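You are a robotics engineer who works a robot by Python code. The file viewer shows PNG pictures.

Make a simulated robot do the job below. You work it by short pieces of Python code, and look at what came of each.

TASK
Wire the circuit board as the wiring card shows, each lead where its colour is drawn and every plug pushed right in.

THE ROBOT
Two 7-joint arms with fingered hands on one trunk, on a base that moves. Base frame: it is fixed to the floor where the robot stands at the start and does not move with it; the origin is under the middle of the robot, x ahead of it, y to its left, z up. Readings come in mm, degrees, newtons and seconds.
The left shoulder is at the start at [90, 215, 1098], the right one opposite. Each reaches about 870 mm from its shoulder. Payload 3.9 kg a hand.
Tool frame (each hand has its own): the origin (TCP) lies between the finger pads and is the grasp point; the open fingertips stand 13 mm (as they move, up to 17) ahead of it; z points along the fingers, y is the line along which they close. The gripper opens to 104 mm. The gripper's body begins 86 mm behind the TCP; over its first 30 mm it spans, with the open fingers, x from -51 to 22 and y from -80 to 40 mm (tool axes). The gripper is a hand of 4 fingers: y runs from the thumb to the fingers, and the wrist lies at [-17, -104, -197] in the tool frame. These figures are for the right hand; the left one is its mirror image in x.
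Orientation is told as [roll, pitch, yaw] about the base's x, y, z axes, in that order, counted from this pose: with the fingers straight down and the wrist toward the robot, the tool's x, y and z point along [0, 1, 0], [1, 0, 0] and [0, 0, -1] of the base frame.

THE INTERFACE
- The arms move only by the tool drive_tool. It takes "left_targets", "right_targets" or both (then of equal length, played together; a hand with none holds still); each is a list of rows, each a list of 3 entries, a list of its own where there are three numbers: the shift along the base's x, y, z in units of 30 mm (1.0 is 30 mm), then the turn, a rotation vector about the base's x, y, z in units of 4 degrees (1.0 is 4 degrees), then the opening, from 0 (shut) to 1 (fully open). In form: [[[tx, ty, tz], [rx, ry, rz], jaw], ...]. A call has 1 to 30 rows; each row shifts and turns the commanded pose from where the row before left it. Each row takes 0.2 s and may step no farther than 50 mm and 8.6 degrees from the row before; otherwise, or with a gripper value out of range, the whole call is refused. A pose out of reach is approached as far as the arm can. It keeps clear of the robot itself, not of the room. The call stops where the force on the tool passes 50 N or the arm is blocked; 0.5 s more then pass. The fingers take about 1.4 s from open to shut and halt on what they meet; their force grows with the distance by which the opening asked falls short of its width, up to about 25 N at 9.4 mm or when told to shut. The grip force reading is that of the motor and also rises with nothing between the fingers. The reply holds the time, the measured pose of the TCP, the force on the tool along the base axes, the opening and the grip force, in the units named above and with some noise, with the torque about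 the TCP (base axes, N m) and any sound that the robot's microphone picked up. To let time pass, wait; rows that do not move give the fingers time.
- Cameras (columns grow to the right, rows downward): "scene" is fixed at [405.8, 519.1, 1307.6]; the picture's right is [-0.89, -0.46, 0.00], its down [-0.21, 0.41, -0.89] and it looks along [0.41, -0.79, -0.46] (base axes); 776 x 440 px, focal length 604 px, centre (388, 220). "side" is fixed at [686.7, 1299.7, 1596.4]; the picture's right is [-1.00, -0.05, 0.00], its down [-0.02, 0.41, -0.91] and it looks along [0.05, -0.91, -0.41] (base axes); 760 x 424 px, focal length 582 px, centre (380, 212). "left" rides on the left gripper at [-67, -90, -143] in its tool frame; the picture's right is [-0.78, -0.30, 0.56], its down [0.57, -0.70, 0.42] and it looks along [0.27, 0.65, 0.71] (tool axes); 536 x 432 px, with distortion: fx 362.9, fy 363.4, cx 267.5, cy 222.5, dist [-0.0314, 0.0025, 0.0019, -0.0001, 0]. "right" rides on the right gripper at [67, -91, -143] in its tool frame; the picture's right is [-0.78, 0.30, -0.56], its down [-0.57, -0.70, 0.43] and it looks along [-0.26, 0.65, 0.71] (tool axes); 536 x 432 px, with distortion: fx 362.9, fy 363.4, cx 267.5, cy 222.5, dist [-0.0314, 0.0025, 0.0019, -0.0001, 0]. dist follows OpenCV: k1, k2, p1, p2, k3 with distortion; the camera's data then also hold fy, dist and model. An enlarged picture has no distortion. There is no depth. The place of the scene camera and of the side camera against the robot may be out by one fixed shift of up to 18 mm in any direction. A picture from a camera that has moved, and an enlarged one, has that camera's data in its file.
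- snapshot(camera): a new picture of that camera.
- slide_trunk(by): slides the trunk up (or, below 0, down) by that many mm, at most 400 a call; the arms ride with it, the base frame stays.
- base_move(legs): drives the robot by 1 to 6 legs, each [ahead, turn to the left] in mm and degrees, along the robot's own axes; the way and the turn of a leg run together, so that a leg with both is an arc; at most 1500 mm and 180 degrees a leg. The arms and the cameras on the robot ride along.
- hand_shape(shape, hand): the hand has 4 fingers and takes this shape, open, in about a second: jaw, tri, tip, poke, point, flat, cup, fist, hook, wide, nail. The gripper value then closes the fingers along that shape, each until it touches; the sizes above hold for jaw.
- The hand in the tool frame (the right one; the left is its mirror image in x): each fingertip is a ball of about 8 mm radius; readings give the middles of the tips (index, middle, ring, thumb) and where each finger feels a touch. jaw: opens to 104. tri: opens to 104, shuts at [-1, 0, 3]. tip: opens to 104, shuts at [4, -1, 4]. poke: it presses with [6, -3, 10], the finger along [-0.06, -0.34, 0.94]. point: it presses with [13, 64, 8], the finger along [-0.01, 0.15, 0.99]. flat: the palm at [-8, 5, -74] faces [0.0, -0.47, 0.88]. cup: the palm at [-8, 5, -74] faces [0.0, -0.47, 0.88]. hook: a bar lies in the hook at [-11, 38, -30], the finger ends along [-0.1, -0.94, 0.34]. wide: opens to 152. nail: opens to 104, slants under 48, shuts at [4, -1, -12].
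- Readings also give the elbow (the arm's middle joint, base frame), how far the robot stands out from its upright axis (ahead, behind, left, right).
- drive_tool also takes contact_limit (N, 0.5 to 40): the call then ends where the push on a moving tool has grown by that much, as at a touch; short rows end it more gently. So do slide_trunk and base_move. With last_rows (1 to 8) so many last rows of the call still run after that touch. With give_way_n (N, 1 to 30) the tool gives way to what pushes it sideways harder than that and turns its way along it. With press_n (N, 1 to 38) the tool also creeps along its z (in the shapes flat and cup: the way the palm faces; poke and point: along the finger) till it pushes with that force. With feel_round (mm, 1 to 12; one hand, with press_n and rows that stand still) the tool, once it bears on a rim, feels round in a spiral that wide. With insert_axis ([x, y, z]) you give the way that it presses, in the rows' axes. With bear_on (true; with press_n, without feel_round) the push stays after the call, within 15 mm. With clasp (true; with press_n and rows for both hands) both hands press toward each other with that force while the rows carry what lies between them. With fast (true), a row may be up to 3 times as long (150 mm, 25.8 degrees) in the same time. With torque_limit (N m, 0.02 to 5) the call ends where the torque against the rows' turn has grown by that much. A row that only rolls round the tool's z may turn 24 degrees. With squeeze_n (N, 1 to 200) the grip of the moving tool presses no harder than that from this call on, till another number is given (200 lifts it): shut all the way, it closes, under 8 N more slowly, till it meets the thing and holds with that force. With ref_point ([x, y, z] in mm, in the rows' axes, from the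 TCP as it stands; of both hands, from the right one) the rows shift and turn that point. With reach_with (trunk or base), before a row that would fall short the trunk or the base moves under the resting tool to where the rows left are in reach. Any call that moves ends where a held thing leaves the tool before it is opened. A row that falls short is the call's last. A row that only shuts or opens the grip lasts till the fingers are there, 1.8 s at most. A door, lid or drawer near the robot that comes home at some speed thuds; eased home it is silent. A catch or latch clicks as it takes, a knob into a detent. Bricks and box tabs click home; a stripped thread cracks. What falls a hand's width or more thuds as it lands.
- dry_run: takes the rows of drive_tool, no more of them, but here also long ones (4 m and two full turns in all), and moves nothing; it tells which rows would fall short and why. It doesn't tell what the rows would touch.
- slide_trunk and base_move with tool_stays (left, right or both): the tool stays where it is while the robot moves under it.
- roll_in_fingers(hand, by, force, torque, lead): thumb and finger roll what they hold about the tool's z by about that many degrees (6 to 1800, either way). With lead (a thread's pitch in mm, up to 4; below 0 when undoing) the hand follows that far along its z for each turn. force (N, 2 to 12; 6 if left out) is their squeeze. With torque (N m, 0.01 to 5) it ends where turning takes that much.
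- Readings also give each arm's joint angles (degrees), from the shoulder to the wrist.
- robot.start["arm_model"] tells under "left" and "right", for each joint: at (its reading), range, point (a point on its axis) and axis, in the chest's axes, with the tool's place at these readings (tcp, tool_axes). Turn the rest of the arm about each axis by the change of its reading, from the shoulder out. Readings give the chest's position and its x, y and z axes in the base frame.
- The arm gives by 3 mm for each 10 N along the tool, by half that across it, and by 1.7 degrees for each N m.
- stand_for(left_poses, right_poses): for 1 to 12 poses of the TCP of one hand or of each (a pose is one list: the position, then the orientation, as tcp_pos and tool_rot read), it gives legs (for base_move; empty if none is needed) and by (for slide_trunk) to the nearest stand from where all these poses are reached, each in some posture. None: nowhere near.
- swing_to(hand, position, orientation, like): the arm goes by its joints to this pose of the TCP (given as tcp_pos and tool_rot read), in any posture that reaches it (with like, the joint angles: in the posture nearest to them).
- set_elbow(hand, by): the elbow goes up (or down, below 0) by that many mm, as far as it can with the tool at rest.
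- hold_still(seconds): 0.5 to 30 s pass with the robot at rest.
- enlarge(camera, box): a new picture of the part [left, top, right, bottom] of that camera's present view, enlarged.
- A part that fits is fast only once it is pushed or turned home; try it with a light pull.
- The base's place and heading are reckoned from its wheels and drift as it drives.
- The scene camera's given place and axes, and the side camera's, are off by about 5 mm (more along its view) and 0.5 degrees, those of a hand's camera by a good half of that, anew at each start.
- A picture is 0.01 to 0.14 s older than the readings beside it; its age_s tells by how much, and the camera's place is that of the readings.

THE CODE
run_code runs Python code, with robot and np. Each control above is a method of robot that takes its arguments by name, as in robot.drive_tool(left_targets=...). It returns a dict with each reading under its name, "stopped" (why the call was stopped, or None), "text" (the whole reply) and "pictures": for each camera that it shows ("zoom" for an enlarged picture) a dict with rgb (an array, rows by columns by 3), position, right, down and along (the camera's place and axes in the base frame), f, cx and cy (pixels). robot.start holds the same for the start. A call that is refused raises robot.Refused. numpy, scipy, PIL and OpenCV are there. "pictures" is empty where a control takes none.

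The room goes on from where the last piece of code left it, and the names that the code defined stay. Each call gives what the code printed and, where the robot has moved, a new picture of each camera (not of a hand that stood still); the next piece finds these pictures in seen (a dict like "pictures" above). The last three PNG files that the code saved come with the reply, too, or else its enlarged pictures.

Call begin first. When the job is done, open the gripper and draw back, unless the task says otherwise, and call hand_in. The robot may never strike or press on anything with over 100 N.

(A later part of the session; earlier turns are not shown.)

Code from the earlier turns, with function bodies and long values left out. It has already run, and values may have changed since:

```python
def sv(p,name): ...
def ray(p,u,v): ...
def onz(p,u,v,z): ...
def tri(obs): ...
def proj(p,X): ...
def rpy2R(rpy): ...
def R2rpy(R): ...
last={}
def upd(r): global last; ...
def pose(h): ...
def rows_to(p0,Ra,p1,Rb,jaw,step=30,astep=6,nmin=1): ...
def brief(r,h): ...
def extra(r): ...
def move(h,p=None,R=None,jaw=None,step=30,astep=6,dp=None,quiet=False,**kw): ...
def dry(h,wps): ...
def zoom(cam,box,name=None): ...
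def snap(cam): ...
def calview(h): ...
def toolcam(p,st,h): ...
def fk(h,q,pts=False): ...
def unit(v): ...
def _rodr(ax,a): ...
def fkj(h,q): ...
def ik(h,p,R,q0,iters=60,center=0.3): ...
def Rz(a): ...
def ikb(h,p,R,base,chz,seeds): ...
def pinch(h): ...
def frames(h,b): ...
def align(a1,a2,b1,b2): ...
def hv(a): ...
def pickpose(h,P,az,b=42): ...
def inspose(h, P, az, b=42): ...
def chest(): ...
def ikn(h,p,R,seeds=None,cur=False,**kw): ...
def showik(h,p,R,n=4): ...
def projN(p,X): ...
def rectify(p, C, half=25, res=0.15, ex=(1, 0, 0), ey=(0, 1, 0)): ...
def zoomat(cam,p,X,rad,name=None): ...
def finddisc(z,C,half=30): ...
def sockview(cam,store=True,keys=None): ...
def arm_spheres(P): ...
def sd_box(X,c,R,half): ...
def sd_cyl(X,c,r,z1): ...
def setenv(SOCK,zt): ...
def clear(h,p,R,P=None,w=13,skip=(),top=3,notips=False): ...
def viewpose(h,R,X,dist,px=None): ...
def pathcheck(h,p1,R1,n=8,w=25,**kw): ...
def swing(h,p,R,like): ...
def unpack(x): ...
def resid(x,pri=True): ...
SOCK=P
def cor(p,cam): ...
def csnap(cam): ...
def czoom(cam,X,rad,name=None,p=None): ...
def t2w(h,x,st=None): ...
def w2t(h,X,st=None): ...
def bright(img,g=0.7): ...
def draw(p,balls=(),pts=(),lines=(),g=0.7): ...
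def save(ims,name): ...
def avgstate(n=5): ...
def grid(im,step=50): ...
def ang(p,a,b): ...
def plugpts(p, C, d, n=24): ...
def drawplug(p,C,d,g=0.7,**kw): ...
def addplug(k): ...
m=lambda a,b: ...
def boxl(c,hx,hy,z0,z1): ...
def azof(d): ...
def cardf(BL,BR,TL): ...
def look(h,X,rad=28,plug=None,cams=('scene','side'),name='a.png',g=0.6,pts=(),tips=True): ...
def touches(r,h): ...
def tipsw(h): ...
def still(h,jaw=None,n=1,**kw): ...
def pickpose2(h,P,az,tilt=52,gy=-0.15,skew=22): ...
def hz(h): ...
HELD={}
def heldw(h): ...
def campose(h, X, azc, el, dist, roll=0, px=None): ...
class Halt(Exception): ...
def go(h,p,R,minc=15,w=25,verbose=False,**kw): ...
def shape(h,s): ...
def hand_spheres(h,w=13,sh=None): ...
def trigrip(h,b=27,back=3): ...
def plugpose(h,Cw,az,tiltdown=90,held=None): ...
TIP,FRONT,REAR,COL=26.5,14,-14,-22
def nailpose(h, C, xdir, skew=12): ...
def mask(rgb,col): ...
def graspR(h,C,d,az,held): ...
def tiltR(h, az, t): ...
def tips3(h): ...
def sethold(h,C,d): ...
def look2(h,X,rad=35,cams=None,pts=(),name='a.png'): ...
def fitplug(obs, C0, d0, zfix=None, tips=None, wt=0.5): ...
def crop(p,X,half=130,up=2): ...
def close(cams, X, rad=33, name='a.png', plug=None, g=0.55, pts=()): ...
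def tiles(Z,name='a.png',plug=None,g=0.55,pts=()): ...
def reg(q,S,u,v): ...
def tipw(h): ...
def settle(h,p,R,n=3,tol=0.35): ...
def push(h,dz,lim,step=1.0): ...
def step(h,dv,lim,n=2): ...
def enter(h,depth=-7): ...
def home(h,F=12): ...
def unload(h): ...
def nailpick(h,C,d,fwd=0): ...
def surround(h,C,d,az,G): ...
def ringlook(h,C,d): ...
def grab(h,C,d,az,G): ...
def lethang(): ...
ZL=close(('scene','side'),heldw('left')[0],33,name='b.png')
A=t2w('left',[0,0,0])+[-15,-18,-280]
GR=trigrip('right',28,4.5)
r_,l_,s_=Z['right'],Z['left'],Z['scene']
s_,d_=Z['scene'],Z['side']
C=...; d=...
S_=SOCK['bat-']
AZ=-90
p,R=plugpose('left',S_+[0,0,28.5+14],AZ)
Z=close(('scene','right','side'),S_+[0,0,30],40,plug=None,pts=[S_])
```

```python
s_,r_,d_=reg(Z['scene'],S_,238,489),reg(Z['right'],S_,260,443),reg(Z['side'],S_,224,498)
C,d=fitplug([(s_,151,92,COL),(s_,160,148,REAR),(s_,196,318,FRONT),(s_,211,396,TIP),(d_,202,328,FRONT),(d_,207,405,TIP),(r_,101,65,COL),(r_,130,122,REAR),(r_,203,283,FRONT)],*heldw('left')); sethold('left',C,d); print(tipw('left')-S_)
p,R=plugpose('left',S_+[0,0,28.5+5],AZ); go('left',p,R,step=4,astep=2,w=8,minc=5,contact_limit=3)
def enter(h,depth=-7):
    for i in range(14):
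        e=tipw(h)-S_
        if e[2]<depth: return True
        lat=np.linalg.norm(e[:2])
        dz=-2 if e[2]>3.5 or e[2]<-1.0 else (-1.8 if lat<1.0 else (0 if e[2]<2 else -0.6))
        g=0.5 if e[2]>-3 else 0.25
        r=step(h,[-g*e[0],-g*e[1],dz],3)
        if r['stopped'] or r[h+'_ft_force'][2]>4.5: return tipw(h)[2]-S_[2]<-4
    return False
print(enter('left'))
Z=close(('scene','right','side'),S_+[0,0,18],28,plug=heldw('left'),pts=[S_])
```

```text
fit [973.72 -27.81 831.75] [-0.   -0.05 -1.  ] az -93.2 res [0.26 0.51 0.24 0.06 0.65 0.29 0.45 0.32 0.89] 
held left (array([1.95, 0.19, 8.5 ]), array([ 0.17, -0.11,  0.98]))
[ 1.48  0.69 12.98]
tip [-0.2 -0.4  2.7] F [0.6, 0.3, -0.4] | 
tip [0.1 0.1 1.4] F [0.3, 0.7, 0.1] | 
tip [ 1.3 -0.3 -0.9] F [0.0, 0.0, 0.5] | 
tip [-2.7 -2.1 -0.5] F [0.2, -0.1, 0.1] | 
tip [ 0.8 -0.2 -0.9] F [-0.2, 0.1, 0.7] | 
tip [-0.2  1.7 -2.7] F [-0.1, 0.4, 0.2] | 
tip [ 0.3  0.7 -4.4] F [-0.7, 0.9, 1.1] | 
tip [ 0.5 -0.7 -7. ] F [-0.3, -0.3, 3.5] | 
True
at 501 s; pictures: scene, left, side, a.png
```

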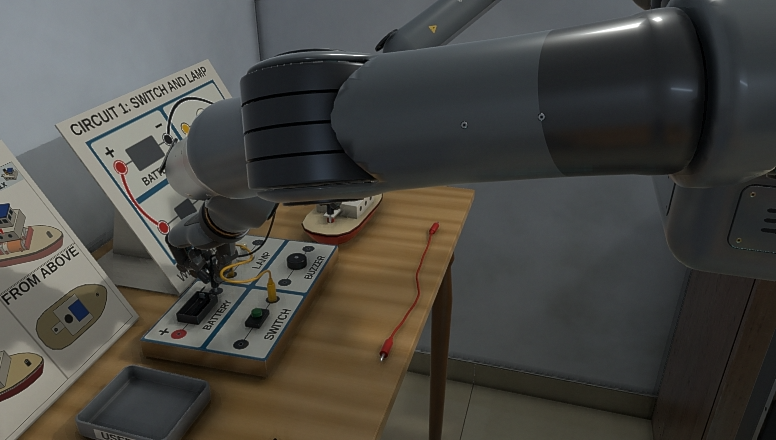

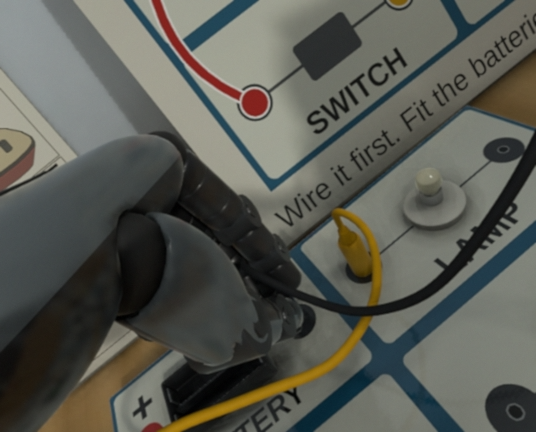

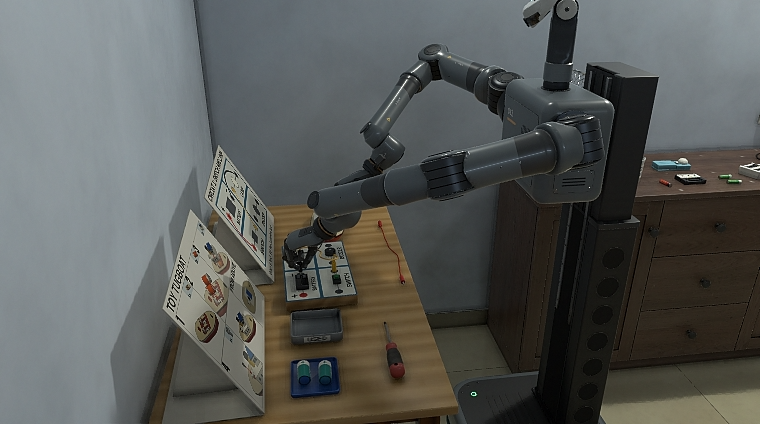

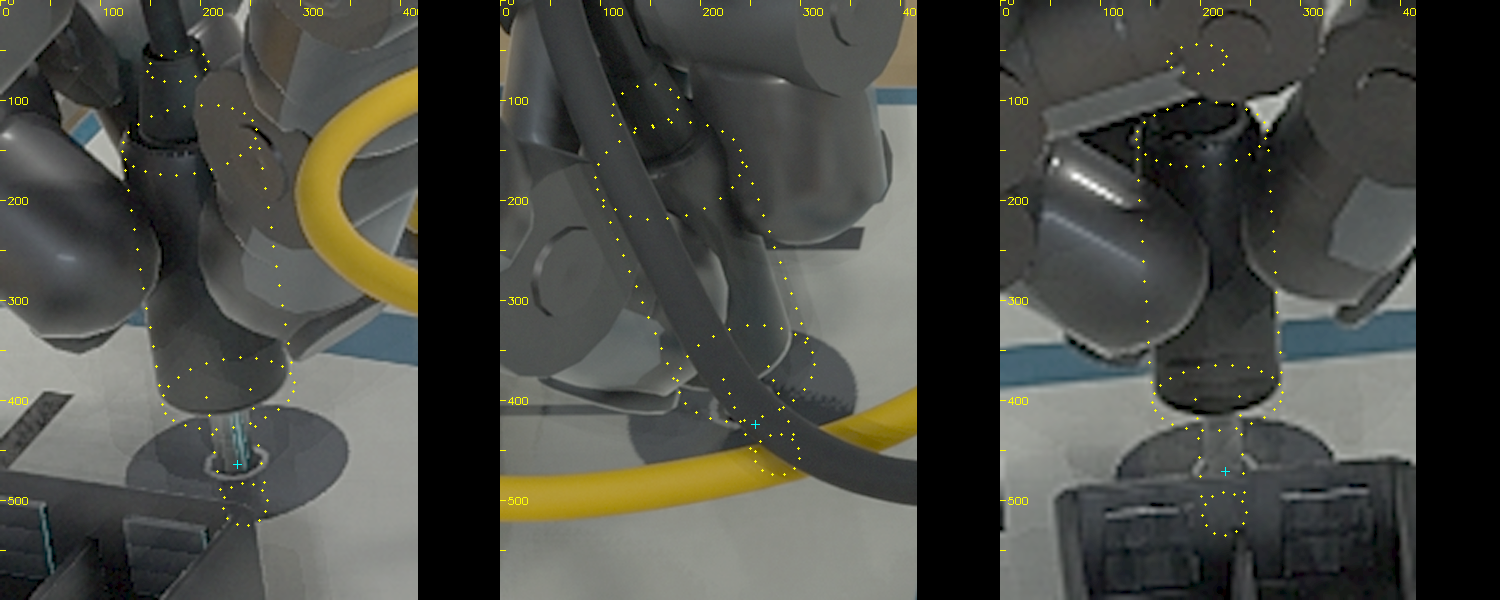

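```python
home('left')
flush=(S_+[0,0,14],np.array([0,0,-1.]))
Z=close(('scene','right','side'),S_+[0,0,14],24,plug=flush,pts=[S_]); print(last.get('left_touch'))
```

```text
[-1.2 -1.2 -8.3] [0.67, 0.27, 2.46] 
[ 0.2 -1.3 -9. ] [-0.42, 0.87, 4.03] 
[ -0.3  -0.5 -10.2] [0.06, 0.35, 5.69] 
[ -0.2  -0.5 -12.7] [0.25, 0.94, 6.24] 
[ -0.2  -1.7 -14.6] [0.3, 0.67, 5.75] 
[  0.1  -1.7 -14.9] [-0.16, 0.47, 7.98] 
[  0.2  -1.8 -15. ] [-1.2, 1.41, 8.11] 
[  0.3  -1.7 -15.1] [-1.47, 1.88, 9.81] 
[  0.2  -0.4 -17.3] [-2.61, 2.46, 12.78] 
[[-4.1, 2.8, 2.8], [7.7, 3.0, 6.8], None, [2.0, -5.3, 3.5]]
at 512 s; pictures: scene, left, side, a.png
```

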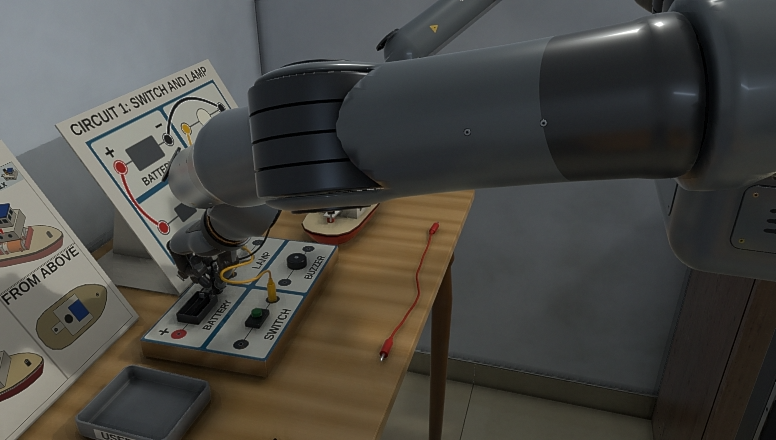

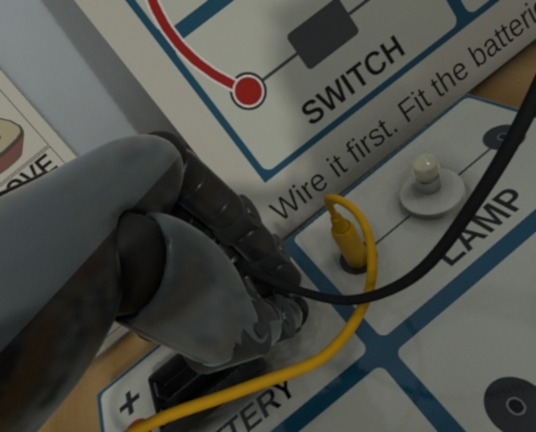

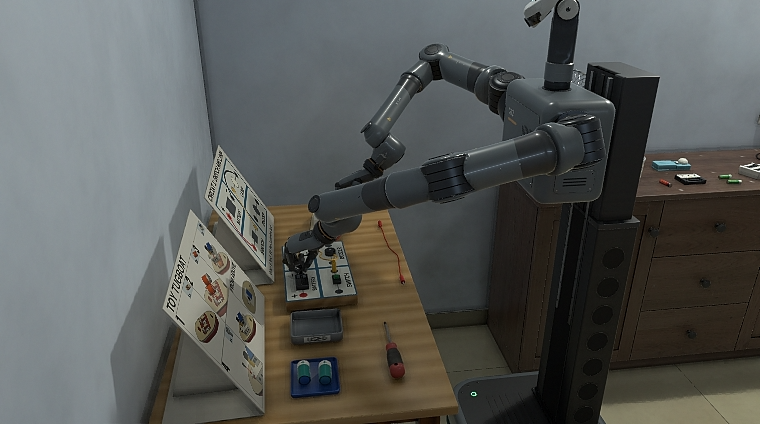

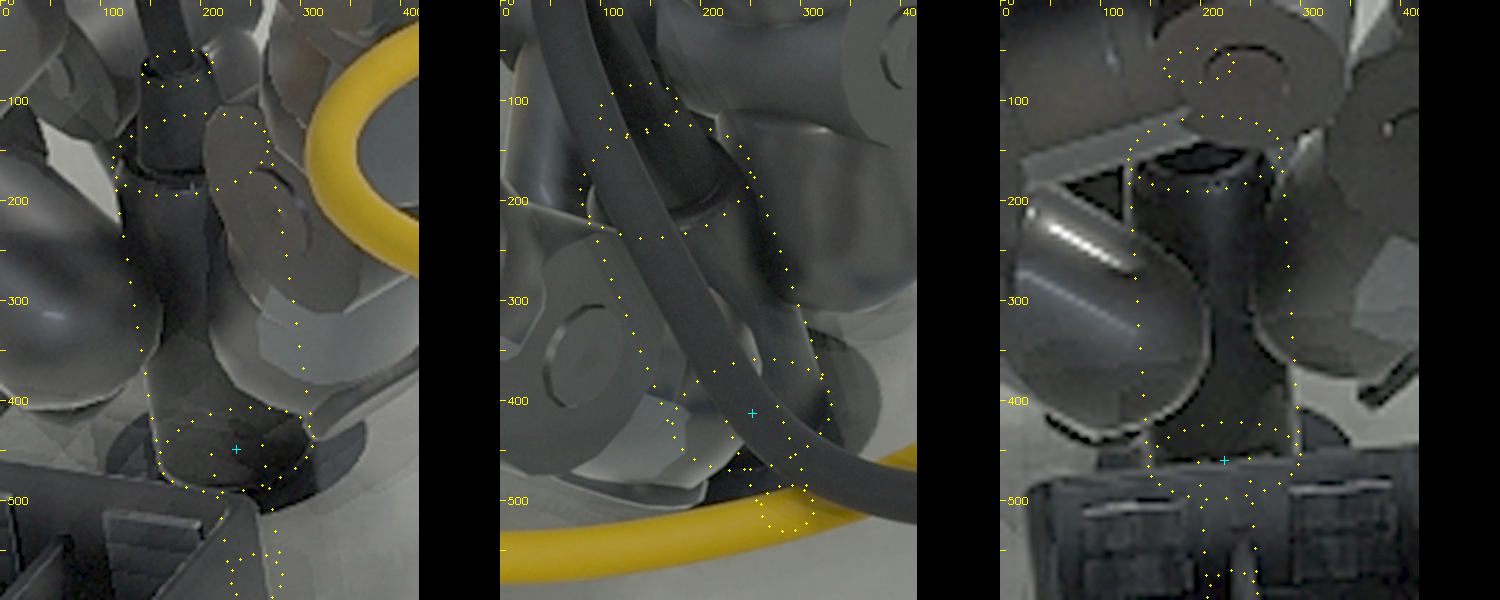

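```python
push('left',0.8,5,0.4); still('left',None,3)
unload('left')
still('left',0.25,3)
p0,Ra=pose('left')
go('left',p0+[0,2,30],Ra,step=6,minc=0,contact_limit=4)
go('left',p0+[0,50,85],Ra,step=10,minc=5,contact_limit=4)
addplug('bat-')
go('left',np.array([850,110,1010.]),tiltR('left',-80,8),step=20)
go('left',np.array([740,130,1060.]),tiltR('left',-70,0),step=20)
S_=SOCK['lampR'];AZ=85
p,R=plugpose('right',S_+[0,0,28.5+14],AZ)
go('right',p+[-20,-15,55],R,step=10,astep=3,w=8,verbose=True)
go('right',p,R,step=6,w=8,contact_limit=3,verbose=True)
print(last.get('right_touch'))
Z=close(('scene','side'),S_+[0,0,30],40,plug=None,pts=[S_])
```

```text
tip [  0.1  -0.5 -17.4] F [-2.3, 1.1, 14.2] ff 11.8 | None
left t 513.3 pos [970.9, -30.6, 809.9] F [-1.48, 1.37, 14.03] w 2.0 ff 12.0 touch [[-3.3, 3.1, 3.5], [7.2, 3.1, 6.2], None, [1.5, -5.1, 3.2]] stop None
unloaded 1.7
left t 519.6 pos [971.2, -32.0, 811.8] F [-0.38, 0.65, 0.55] w 26.5 ff 0.1 touch None stop None
path ((82.5, 'lamp', 'index'), 25, array([  70.,   68.,  -82.,   90., -129.,   39.,  -96.])) | every row is in reach
path ((36.4, 'lamp', 'thumb'), 31, array([  70.,   59.,  -88.,   79., -133.,   33.,  -92.])) | every row is in reach
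[[4.4, 2.7, 2.9], [-7.3, 4.0, 5.2], None, [-0.3, -3.7, 3.5]]
at 535 s; pictures: scene, right, left, side, a.png
```

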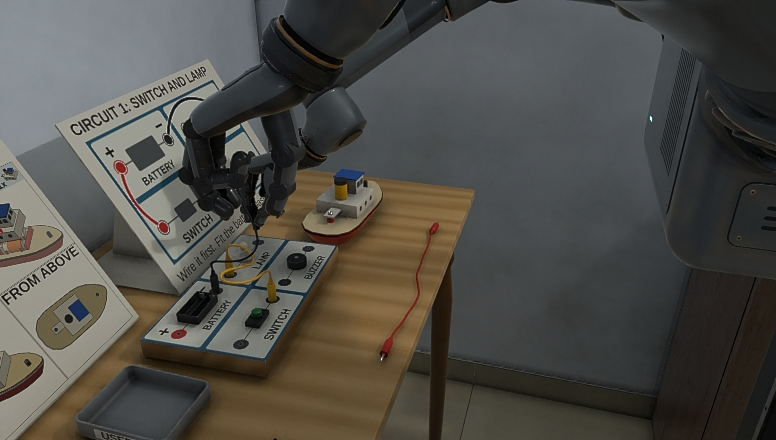

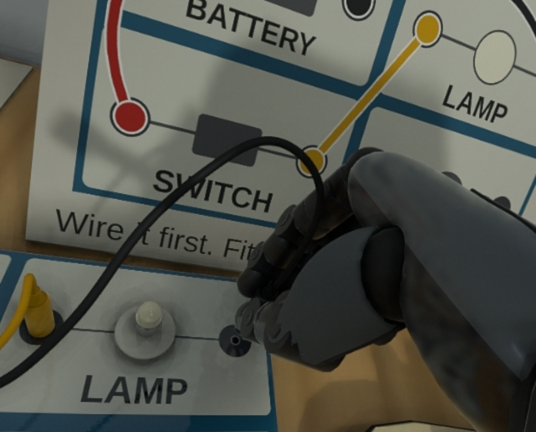

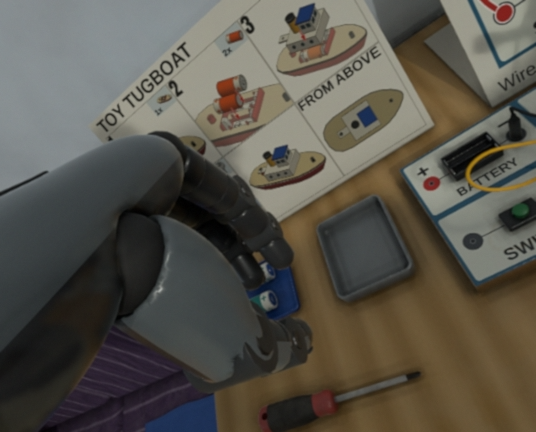

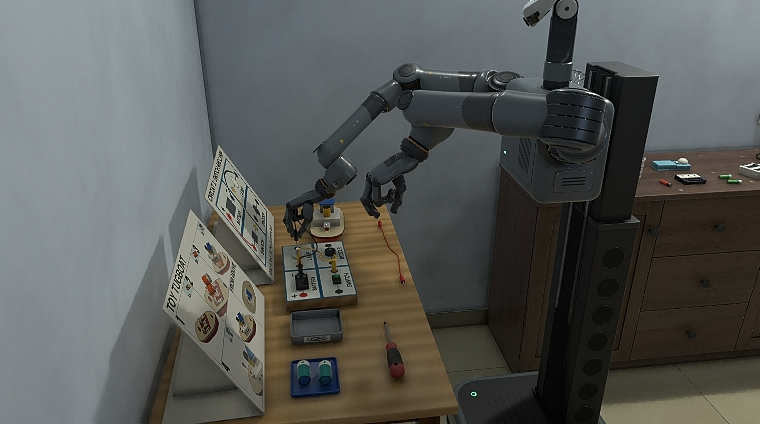

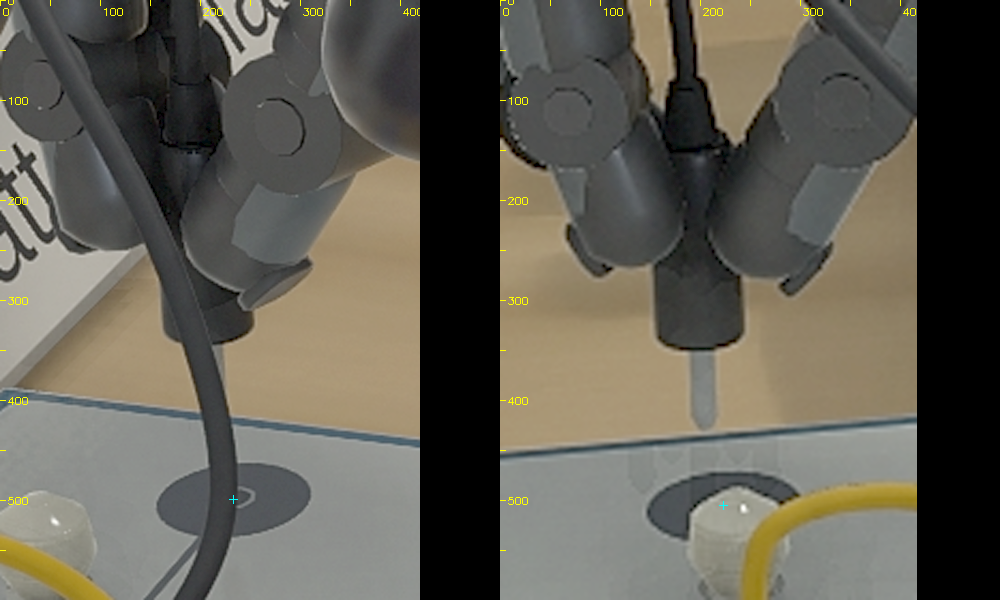

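```python
s_,d_=reg(Z['scene'],S_,234,499),reg(Z['side'],S_,224,505)
C,d=fitplug([(s_,188,83,COL),(s_,191,138,REAR),(s_,208,322,FRONT),(s_,213,380,'a'),(d_,188,85,COL),(d_,192,142,REAR),(d_,201,334,FRONT),(d_,205,419,TIP)],*heldw('right'),tips=tips3('right'),wt=0.2); sethold('right',C,d); print(tipw('right')-S_)
p,R=plugpose('right',S_+[0,0,28.5+5],AZ); go('right',p,R,step=4,astep=2,w=8,minc=5,contact_limit=3)
print(enter('right'))
Z=close(('scene','side'),S_+[0,0,18],28,plug=heldw('right'),pts=[S_])
```

```text
fit [1011.37 -177.09  829.96] [ 0.01  0.02 -1.  ] az 68.5 res [0.11 0.15 0.65 0.05 0.17 0.14 0.23 0.29] [-1.51 -0.67  0.73]
held right (array([-3.39,  0.43,  7.67]), array([-0.27, -0.1 ,  0.96]))
[ 1.81 -0.2  11.17]
tip [0.7 1.4 3.4] F [-0.5, 0.0, 0.1] | 
tip [1.8 1.9 1.1] F [0.1, -0.4, 0.1] | 
tip [ 0.5 -1.2  2.3] F [0.4, -0.5, 0.0] | 
tip [ 0.5 -0.5  1. ] F [-0.1, 0.5, -0.4] | 
tip [-0.  -0.7 -1.2] F [-0.7, -0.5, -0.2] | 
tip [ 0.2  0.6 -0.7] F [-0.3, -1.1, 0.0] | 
tip [ 0.3  0.3 -2.7] F [0.3, -0.1, 0.3] | 
tip [-0.9 -0.7 -4.8] F [0.0, 0.1, 2.3] | 
tip [-0.4 -0.3 -7.1] F [1.1, 0.2, 0.3] | 
True
at 542 s; pictures: scene, right, side, a.png
```

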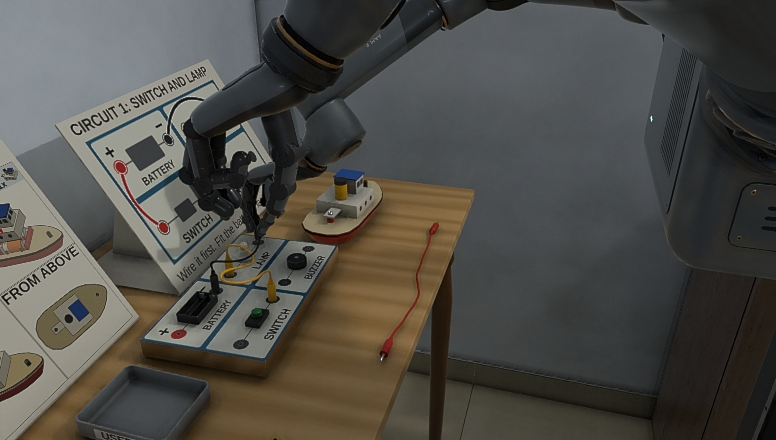

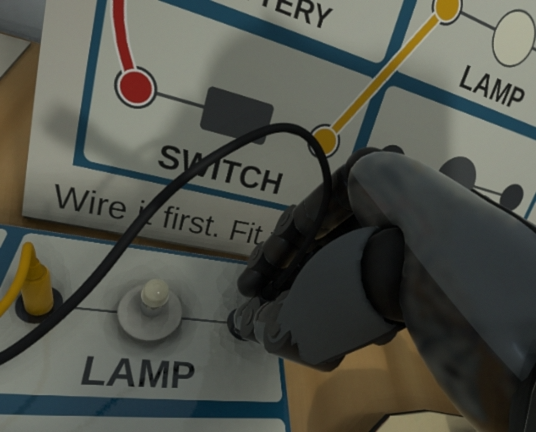

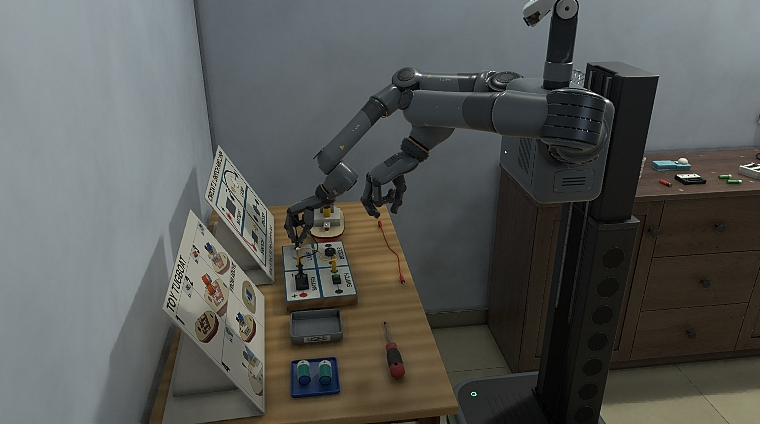

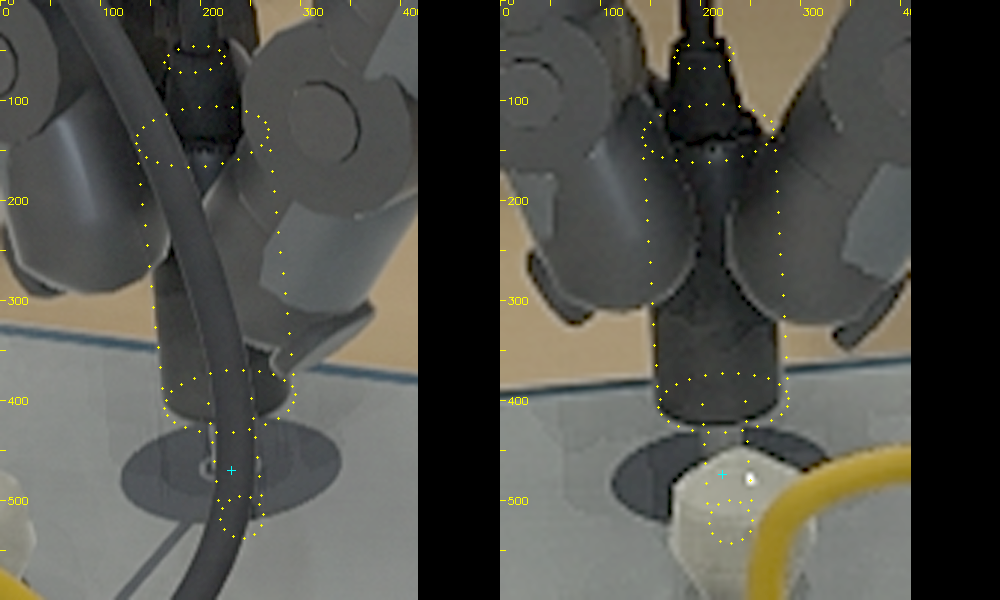

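```python
home('right',13)
flush=(S_+[0,0,14],np.array([0,0,-1.]))
Z=close(('scene','side'),S_+[0,0,14],24,plug=flush,pts=[S_]); print(last.get('right_touch'))
```

```text
[-1.4  0.  -7.2] [0.2, 0.24, 3.3] 
[-0.1 -0.9 -8.2] [-0.14, -0.11, 5.04] 
[  1.1   0.4 -10.8] [-0.1, -0.14, 6.5] 
[  0.3   1.  -11.8] [-0.29, 0.19, 6.81] 
[  1.8   1.5 -14. ] [-0.71, 0.46, 7.0] stopped in row 4 (right hand): the force on the tool changed by as much as was asked; the commanded pose now lies on the row's line, as far along as the tool got
[[4.1, 3.6, 2.8], [-7.0, 3.9, 7.3], None, [-0.6, -4.8, 2.9]]
at 548 s; pictures: scene, right, side, a.png
```

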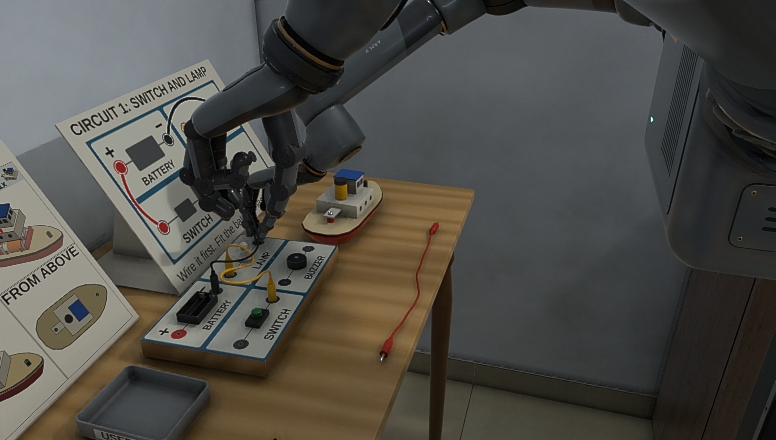

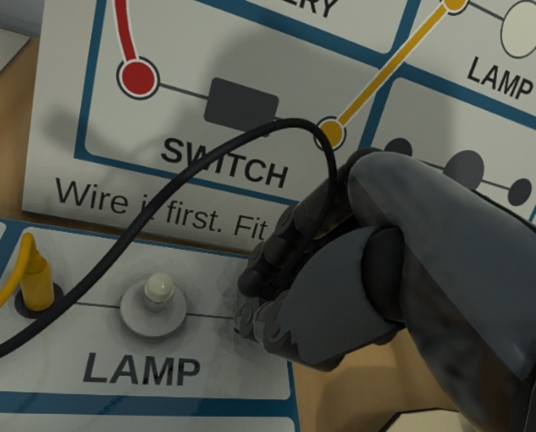

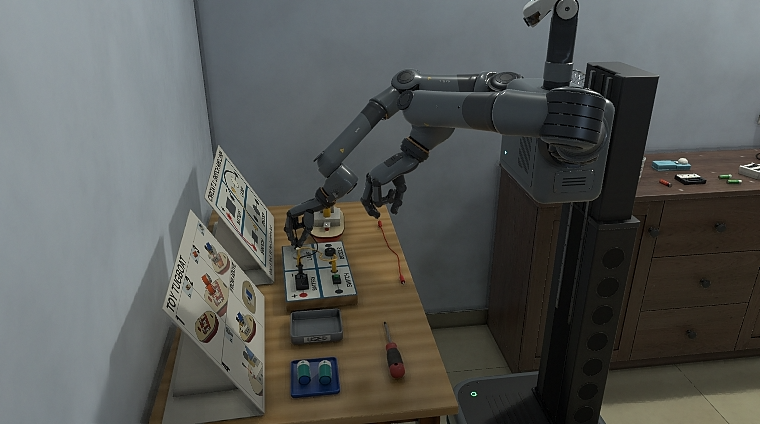

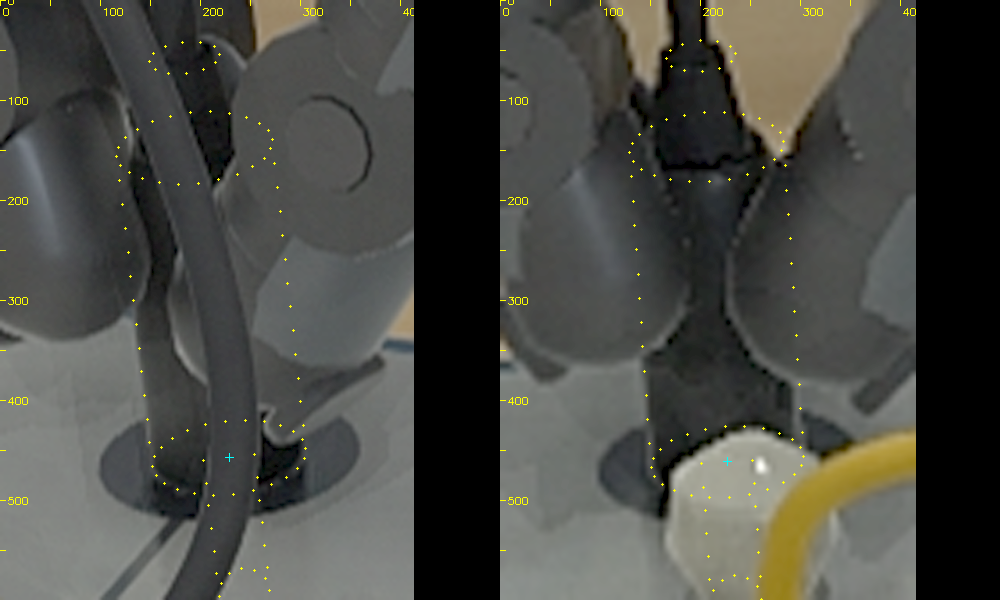

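```python
home('right',13)
Z=close(('scene','side'),S_+[0,0,14],24,plug=flush,pts=[S_],name='b.png')
assert last['right_mean force'][2]>12
unload('right')
still('right',0.27,3)
p0,Ra=pose('right')
go('right',p0+[0,-6,30],Ra,step=6,minc=0,contact_limit=4)
go('right',p0+[-5,-70,95],Ra,step=10,minc=5,contact_limit=4)
addplug('lampR')
go('right',np.array([880,-350,950.]),tiltR('right',95,5),step=20)
shape('right','nail'); still('right',0.24,2)
go('right',np.array([790,-430,880.]),rpy2R([0,0,5]),step=20,verbose=True)
X=onz(csnap('scene'),434,229,766.4); print(X)
Z=close(('scene','right','side'),X,40)
```

```text
[  1.7   1.5 -14. ] [-1.28, -0.62, 3.94] 
[  1.8   1.7 -14.3] [-1.42, -0.56, 6.87] 
[  2.    1.8 -14.4] [-1.79, -0.51, 8.21] 
[  1.1   2.3 -15.2] [-3.4, -1.35, 10.02] 
[  1.2   2.3 -15.3] [-2.92, -0.42, 11.2] 
[  1.3   2.4 -15.5] [-3.03, -0.95, 13.09] 
unloaded 2.67
right t 561.2 pos [1008.7, -174.2, 810.5] F [-0.61, -0.24, 0.79] w 28.7 ff 0.0 touch None stop None
right t 572.2 pos [880.2, -350.7, 950.9] F [0.09, 0.01, 0.12] w 25.2 ff 0.0 touch None stop None
path ((85.3, 'boat', 'index'), 23, array([  46.,  116.,  -79.,  121., -120.,   22., -127.])) | every row is in reach
[ 781.77 -402.99  766.4 ]
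at 574 s; pictures: scene, right, side, b.png, a.png
```

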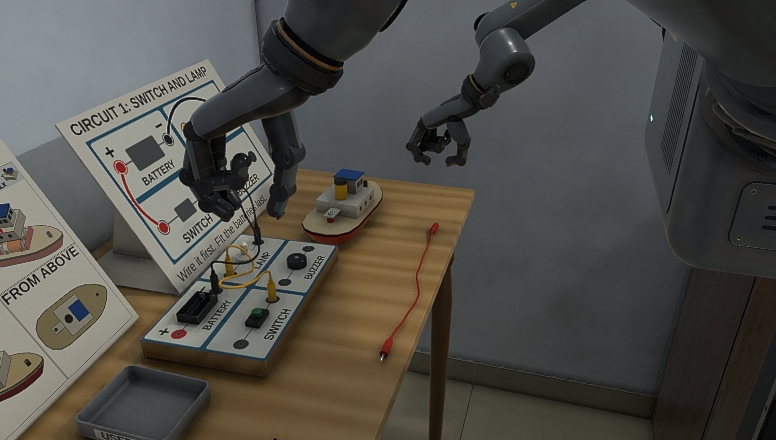

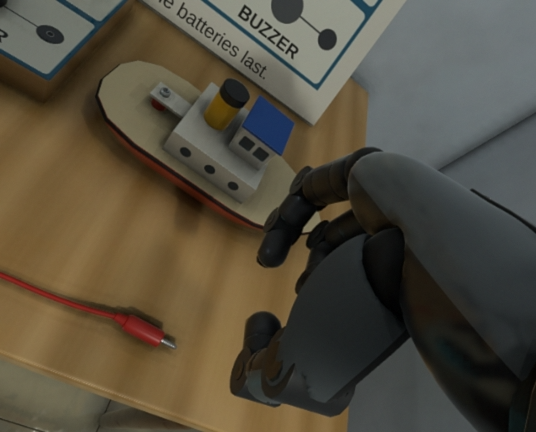

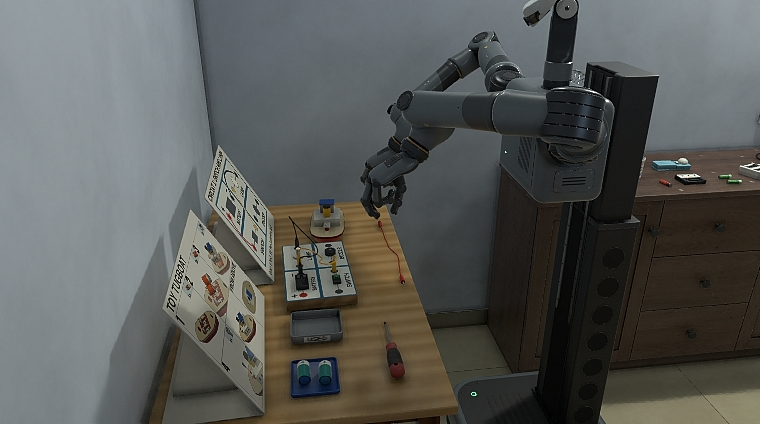

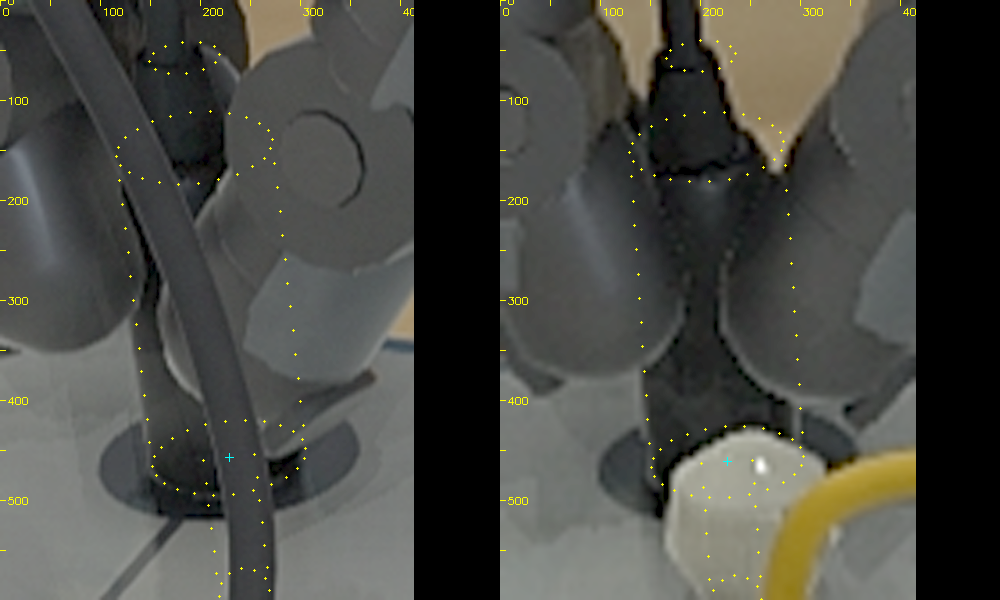

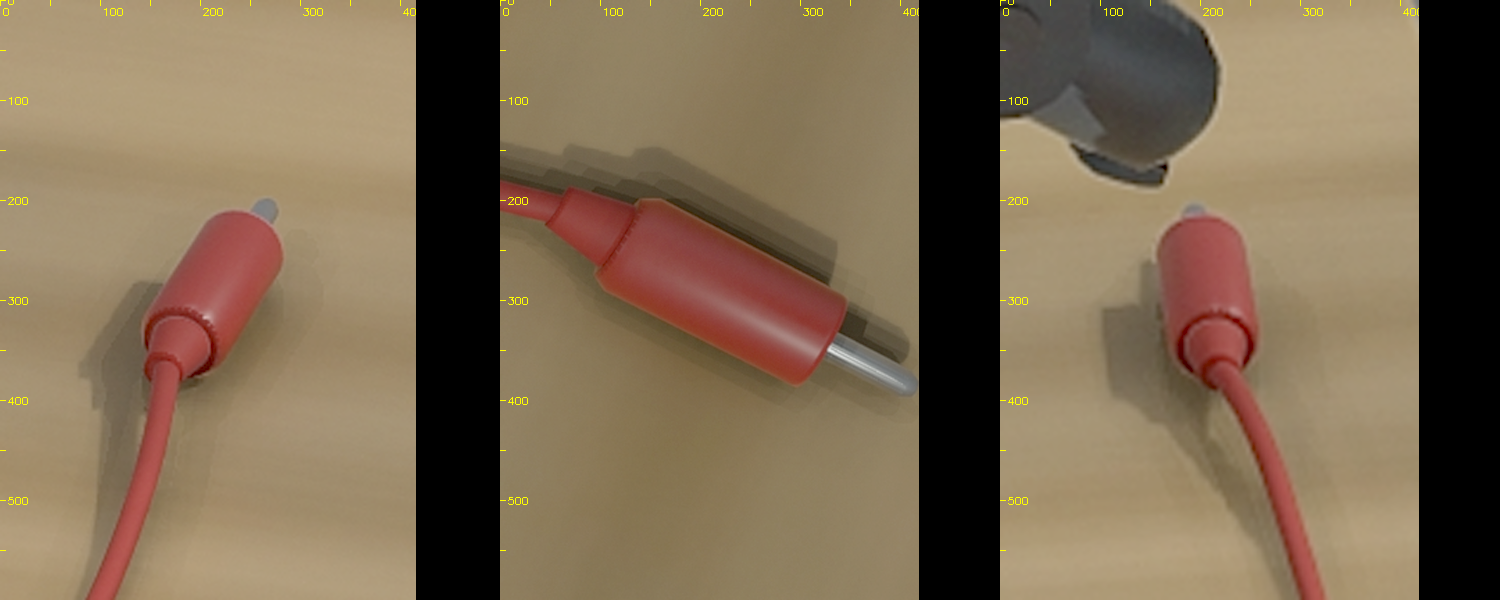

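```python
s_,r_,d_=Z['scene'],Z['right'],Z['side']
C,d=fitplug([(s_,265,211,TIP),(s_,163,370,COL),(s_,182,343,REAR),(d_,194,215,TIP),(d_,221,372,COL),(r_,58,207,COL),(r_,118,238,REAR),(r_,322,342,FRONT),(r_,403,383,TIP)],X,hv(-80),zfix=766.4)
nailpick('right',C,d,0)
t=last.get('right_touch'); assert t and t[0] and t[3] and last['right_width']>3
Ra=pose('right')[1]
go('right',np.array([778,-388,840.]),Ra,step=10,w=8,minc=5)
go('right',np.array([770,-330,950.]),rpy2R([0,0,0]),step=10,w=8)
go('right',np.array([770,-230,1050.]),rpy2R([0,0,0]),step=10,w=8)
go('right',np.array([775,-170,1120.]),rpy2R([0,0,0]),step=8,w=8)
go('right',np.array([800,-165,1215.]),rpy2R([0,0,0]),step=8,w=8)
upd(robot.hold_still(seconds=3)); print(last.get('right_touch'),last['right_finger_force'])
X=t2w('right',[50,-18,310]); Z=close(('scene','right','side'),X,45)
```

```text
fit [ 782.69 -403.64  766.59] [ 0.14 -0.99 -0.  ] az -82.1 res [0.51 0.55 0.72 0.48 0.51 0.73 0.66 0.55 0.74] 
[ 783.38 -408.    756.4 ] [ 0.    0.   -4.11] [(0.5, 'table', 'index'), (54.8, 'boat', 'index'), (165.9, 'board', 'index')]
path ((30.5, 'table', 'index'), 13, array([  30.,   99.,  -68.,  119., -151.,   37.,  -93.])) | every row is in reach
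right t 580.5 pos [782.2, -408.6, 756.0] F [0.52, -0.02, 1.72] w 26.2 ff 0.0 touch [[11.1, 17.7, -4.8], None, None, [6.2, -15.8, -4.5]] stop None
(array([ 801.99, -401.05,  768.07]), array([ 761.21, -406.24,  770.3 ]))
right t 581.8 pos [782.3, -408.4, 756.0] F [0.24, 0.06, 3.22] w 8.6 ff 5.1 touch [[6.7, 6.2, -8.1], None, None, [3.8, -8.3, -8.9]] stop None
right t 583.9 pos [782.8, -408.0, 769.0] F [-0.12, 0.21, 0.16] w 5.5 ff 8.0 touch [[6.1, 3.0, -10.6], None, None, [2.6, -8.3, -12.0]] stop None
[[7.9, 8.1, -11.6], [-10.9, -1.8, -57.5], [-29.7, -4.4, -63.7], [-0.3, -13.6, -12.5]]
[[5.9, 3.7, -10.6], None, None, [2.6, -8.1, -11.1]] 8.1
at 602 s; pictures: scene, right, side, a.png
```

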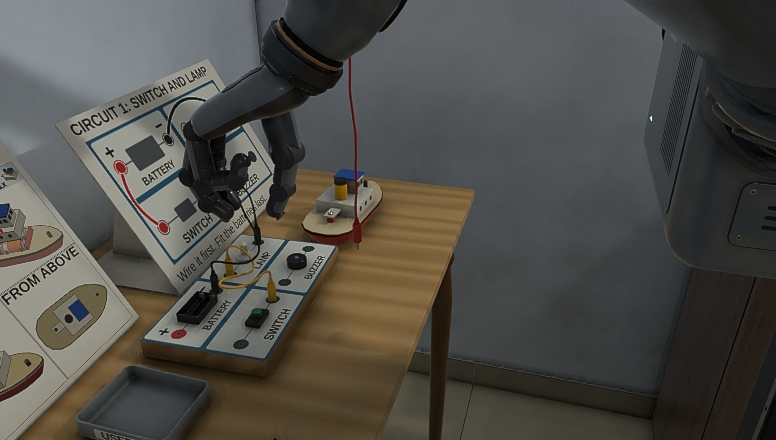

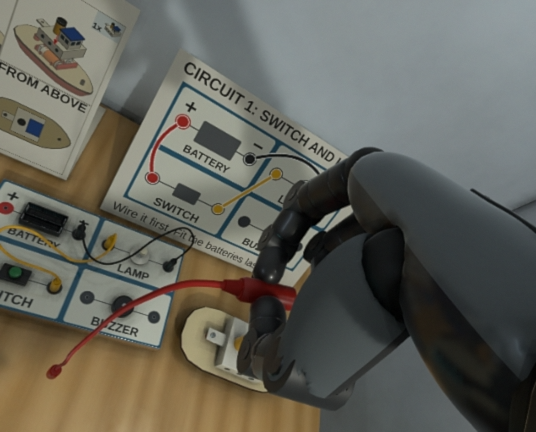

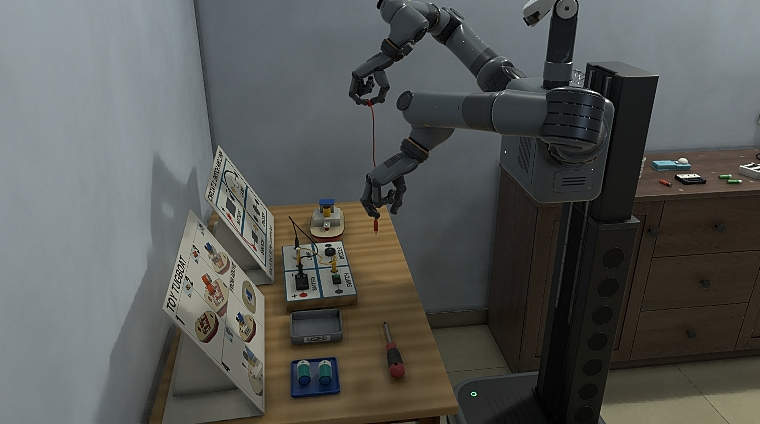

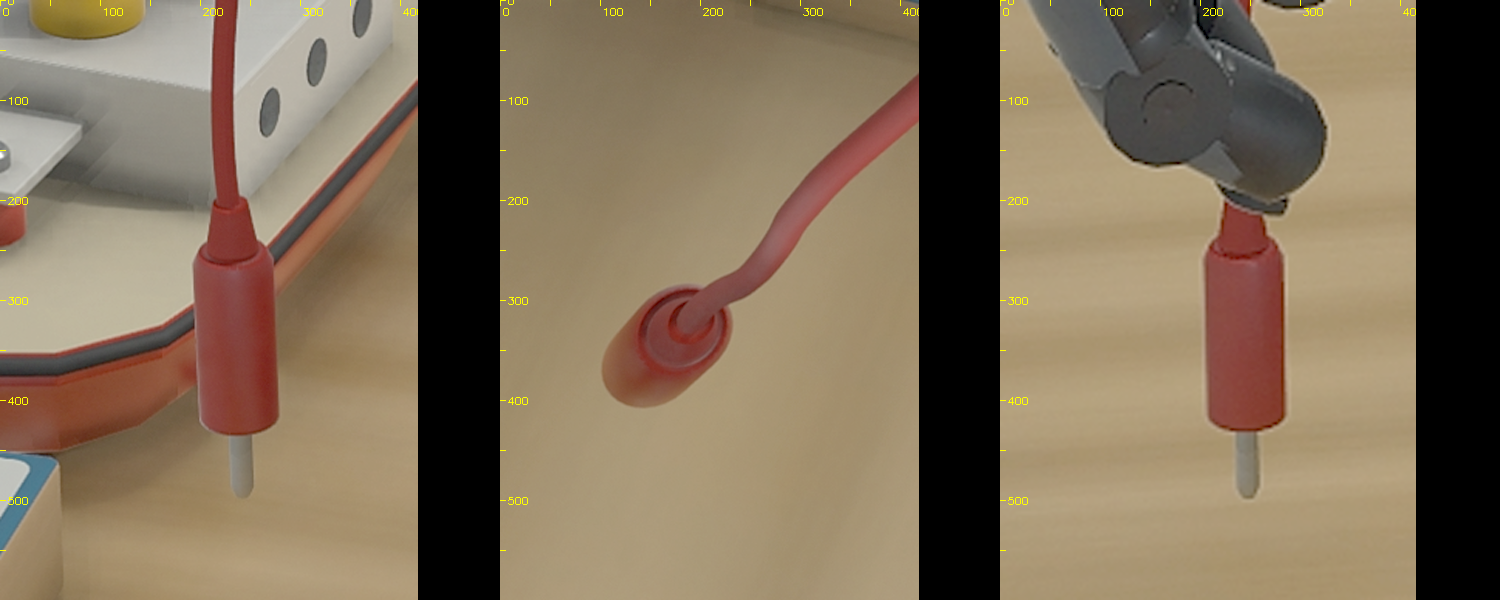

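```python
s_,r_,d_=Z['scene'],Z['right'],Z['side']
C,d=fitplug([(s_,230,204,COL),(s_,233,254,REAR),(s_,240,419,FRONT),(s_,242,486,TIP),(d_,244,248,REAR),(d_,247,417,FRONT),(d_,248,487,TIP),(r_,192,322,COL),(r_,183,329,REAR),(r_,141,368,FRONT)],X,[0,0,-1])
G=trigrip('left',29,4.5)
Z=surround('left',C,d,-85,G)
```

```text
fit [ 774.78 -115.41  899.85] [-0.01  0.   -1.  ] az 170.1 res [0.83 0.67 0.48 0.81 0.49 0.41 0.67 0.89 0.7  2.19] 
path ((114.0, 'PswR', 'mid'), 18, array([  71.,   65.,  -82.,  118., -131.,   38.,  -89.])) | every row is in reach
[ 4.47 -1.32  6.64] (array([ 3.18, -0.5 ,  7.44]), array([0.48, 0.  , 0.87]))
at 608 s; pictures: scene, left, side, a.png
```

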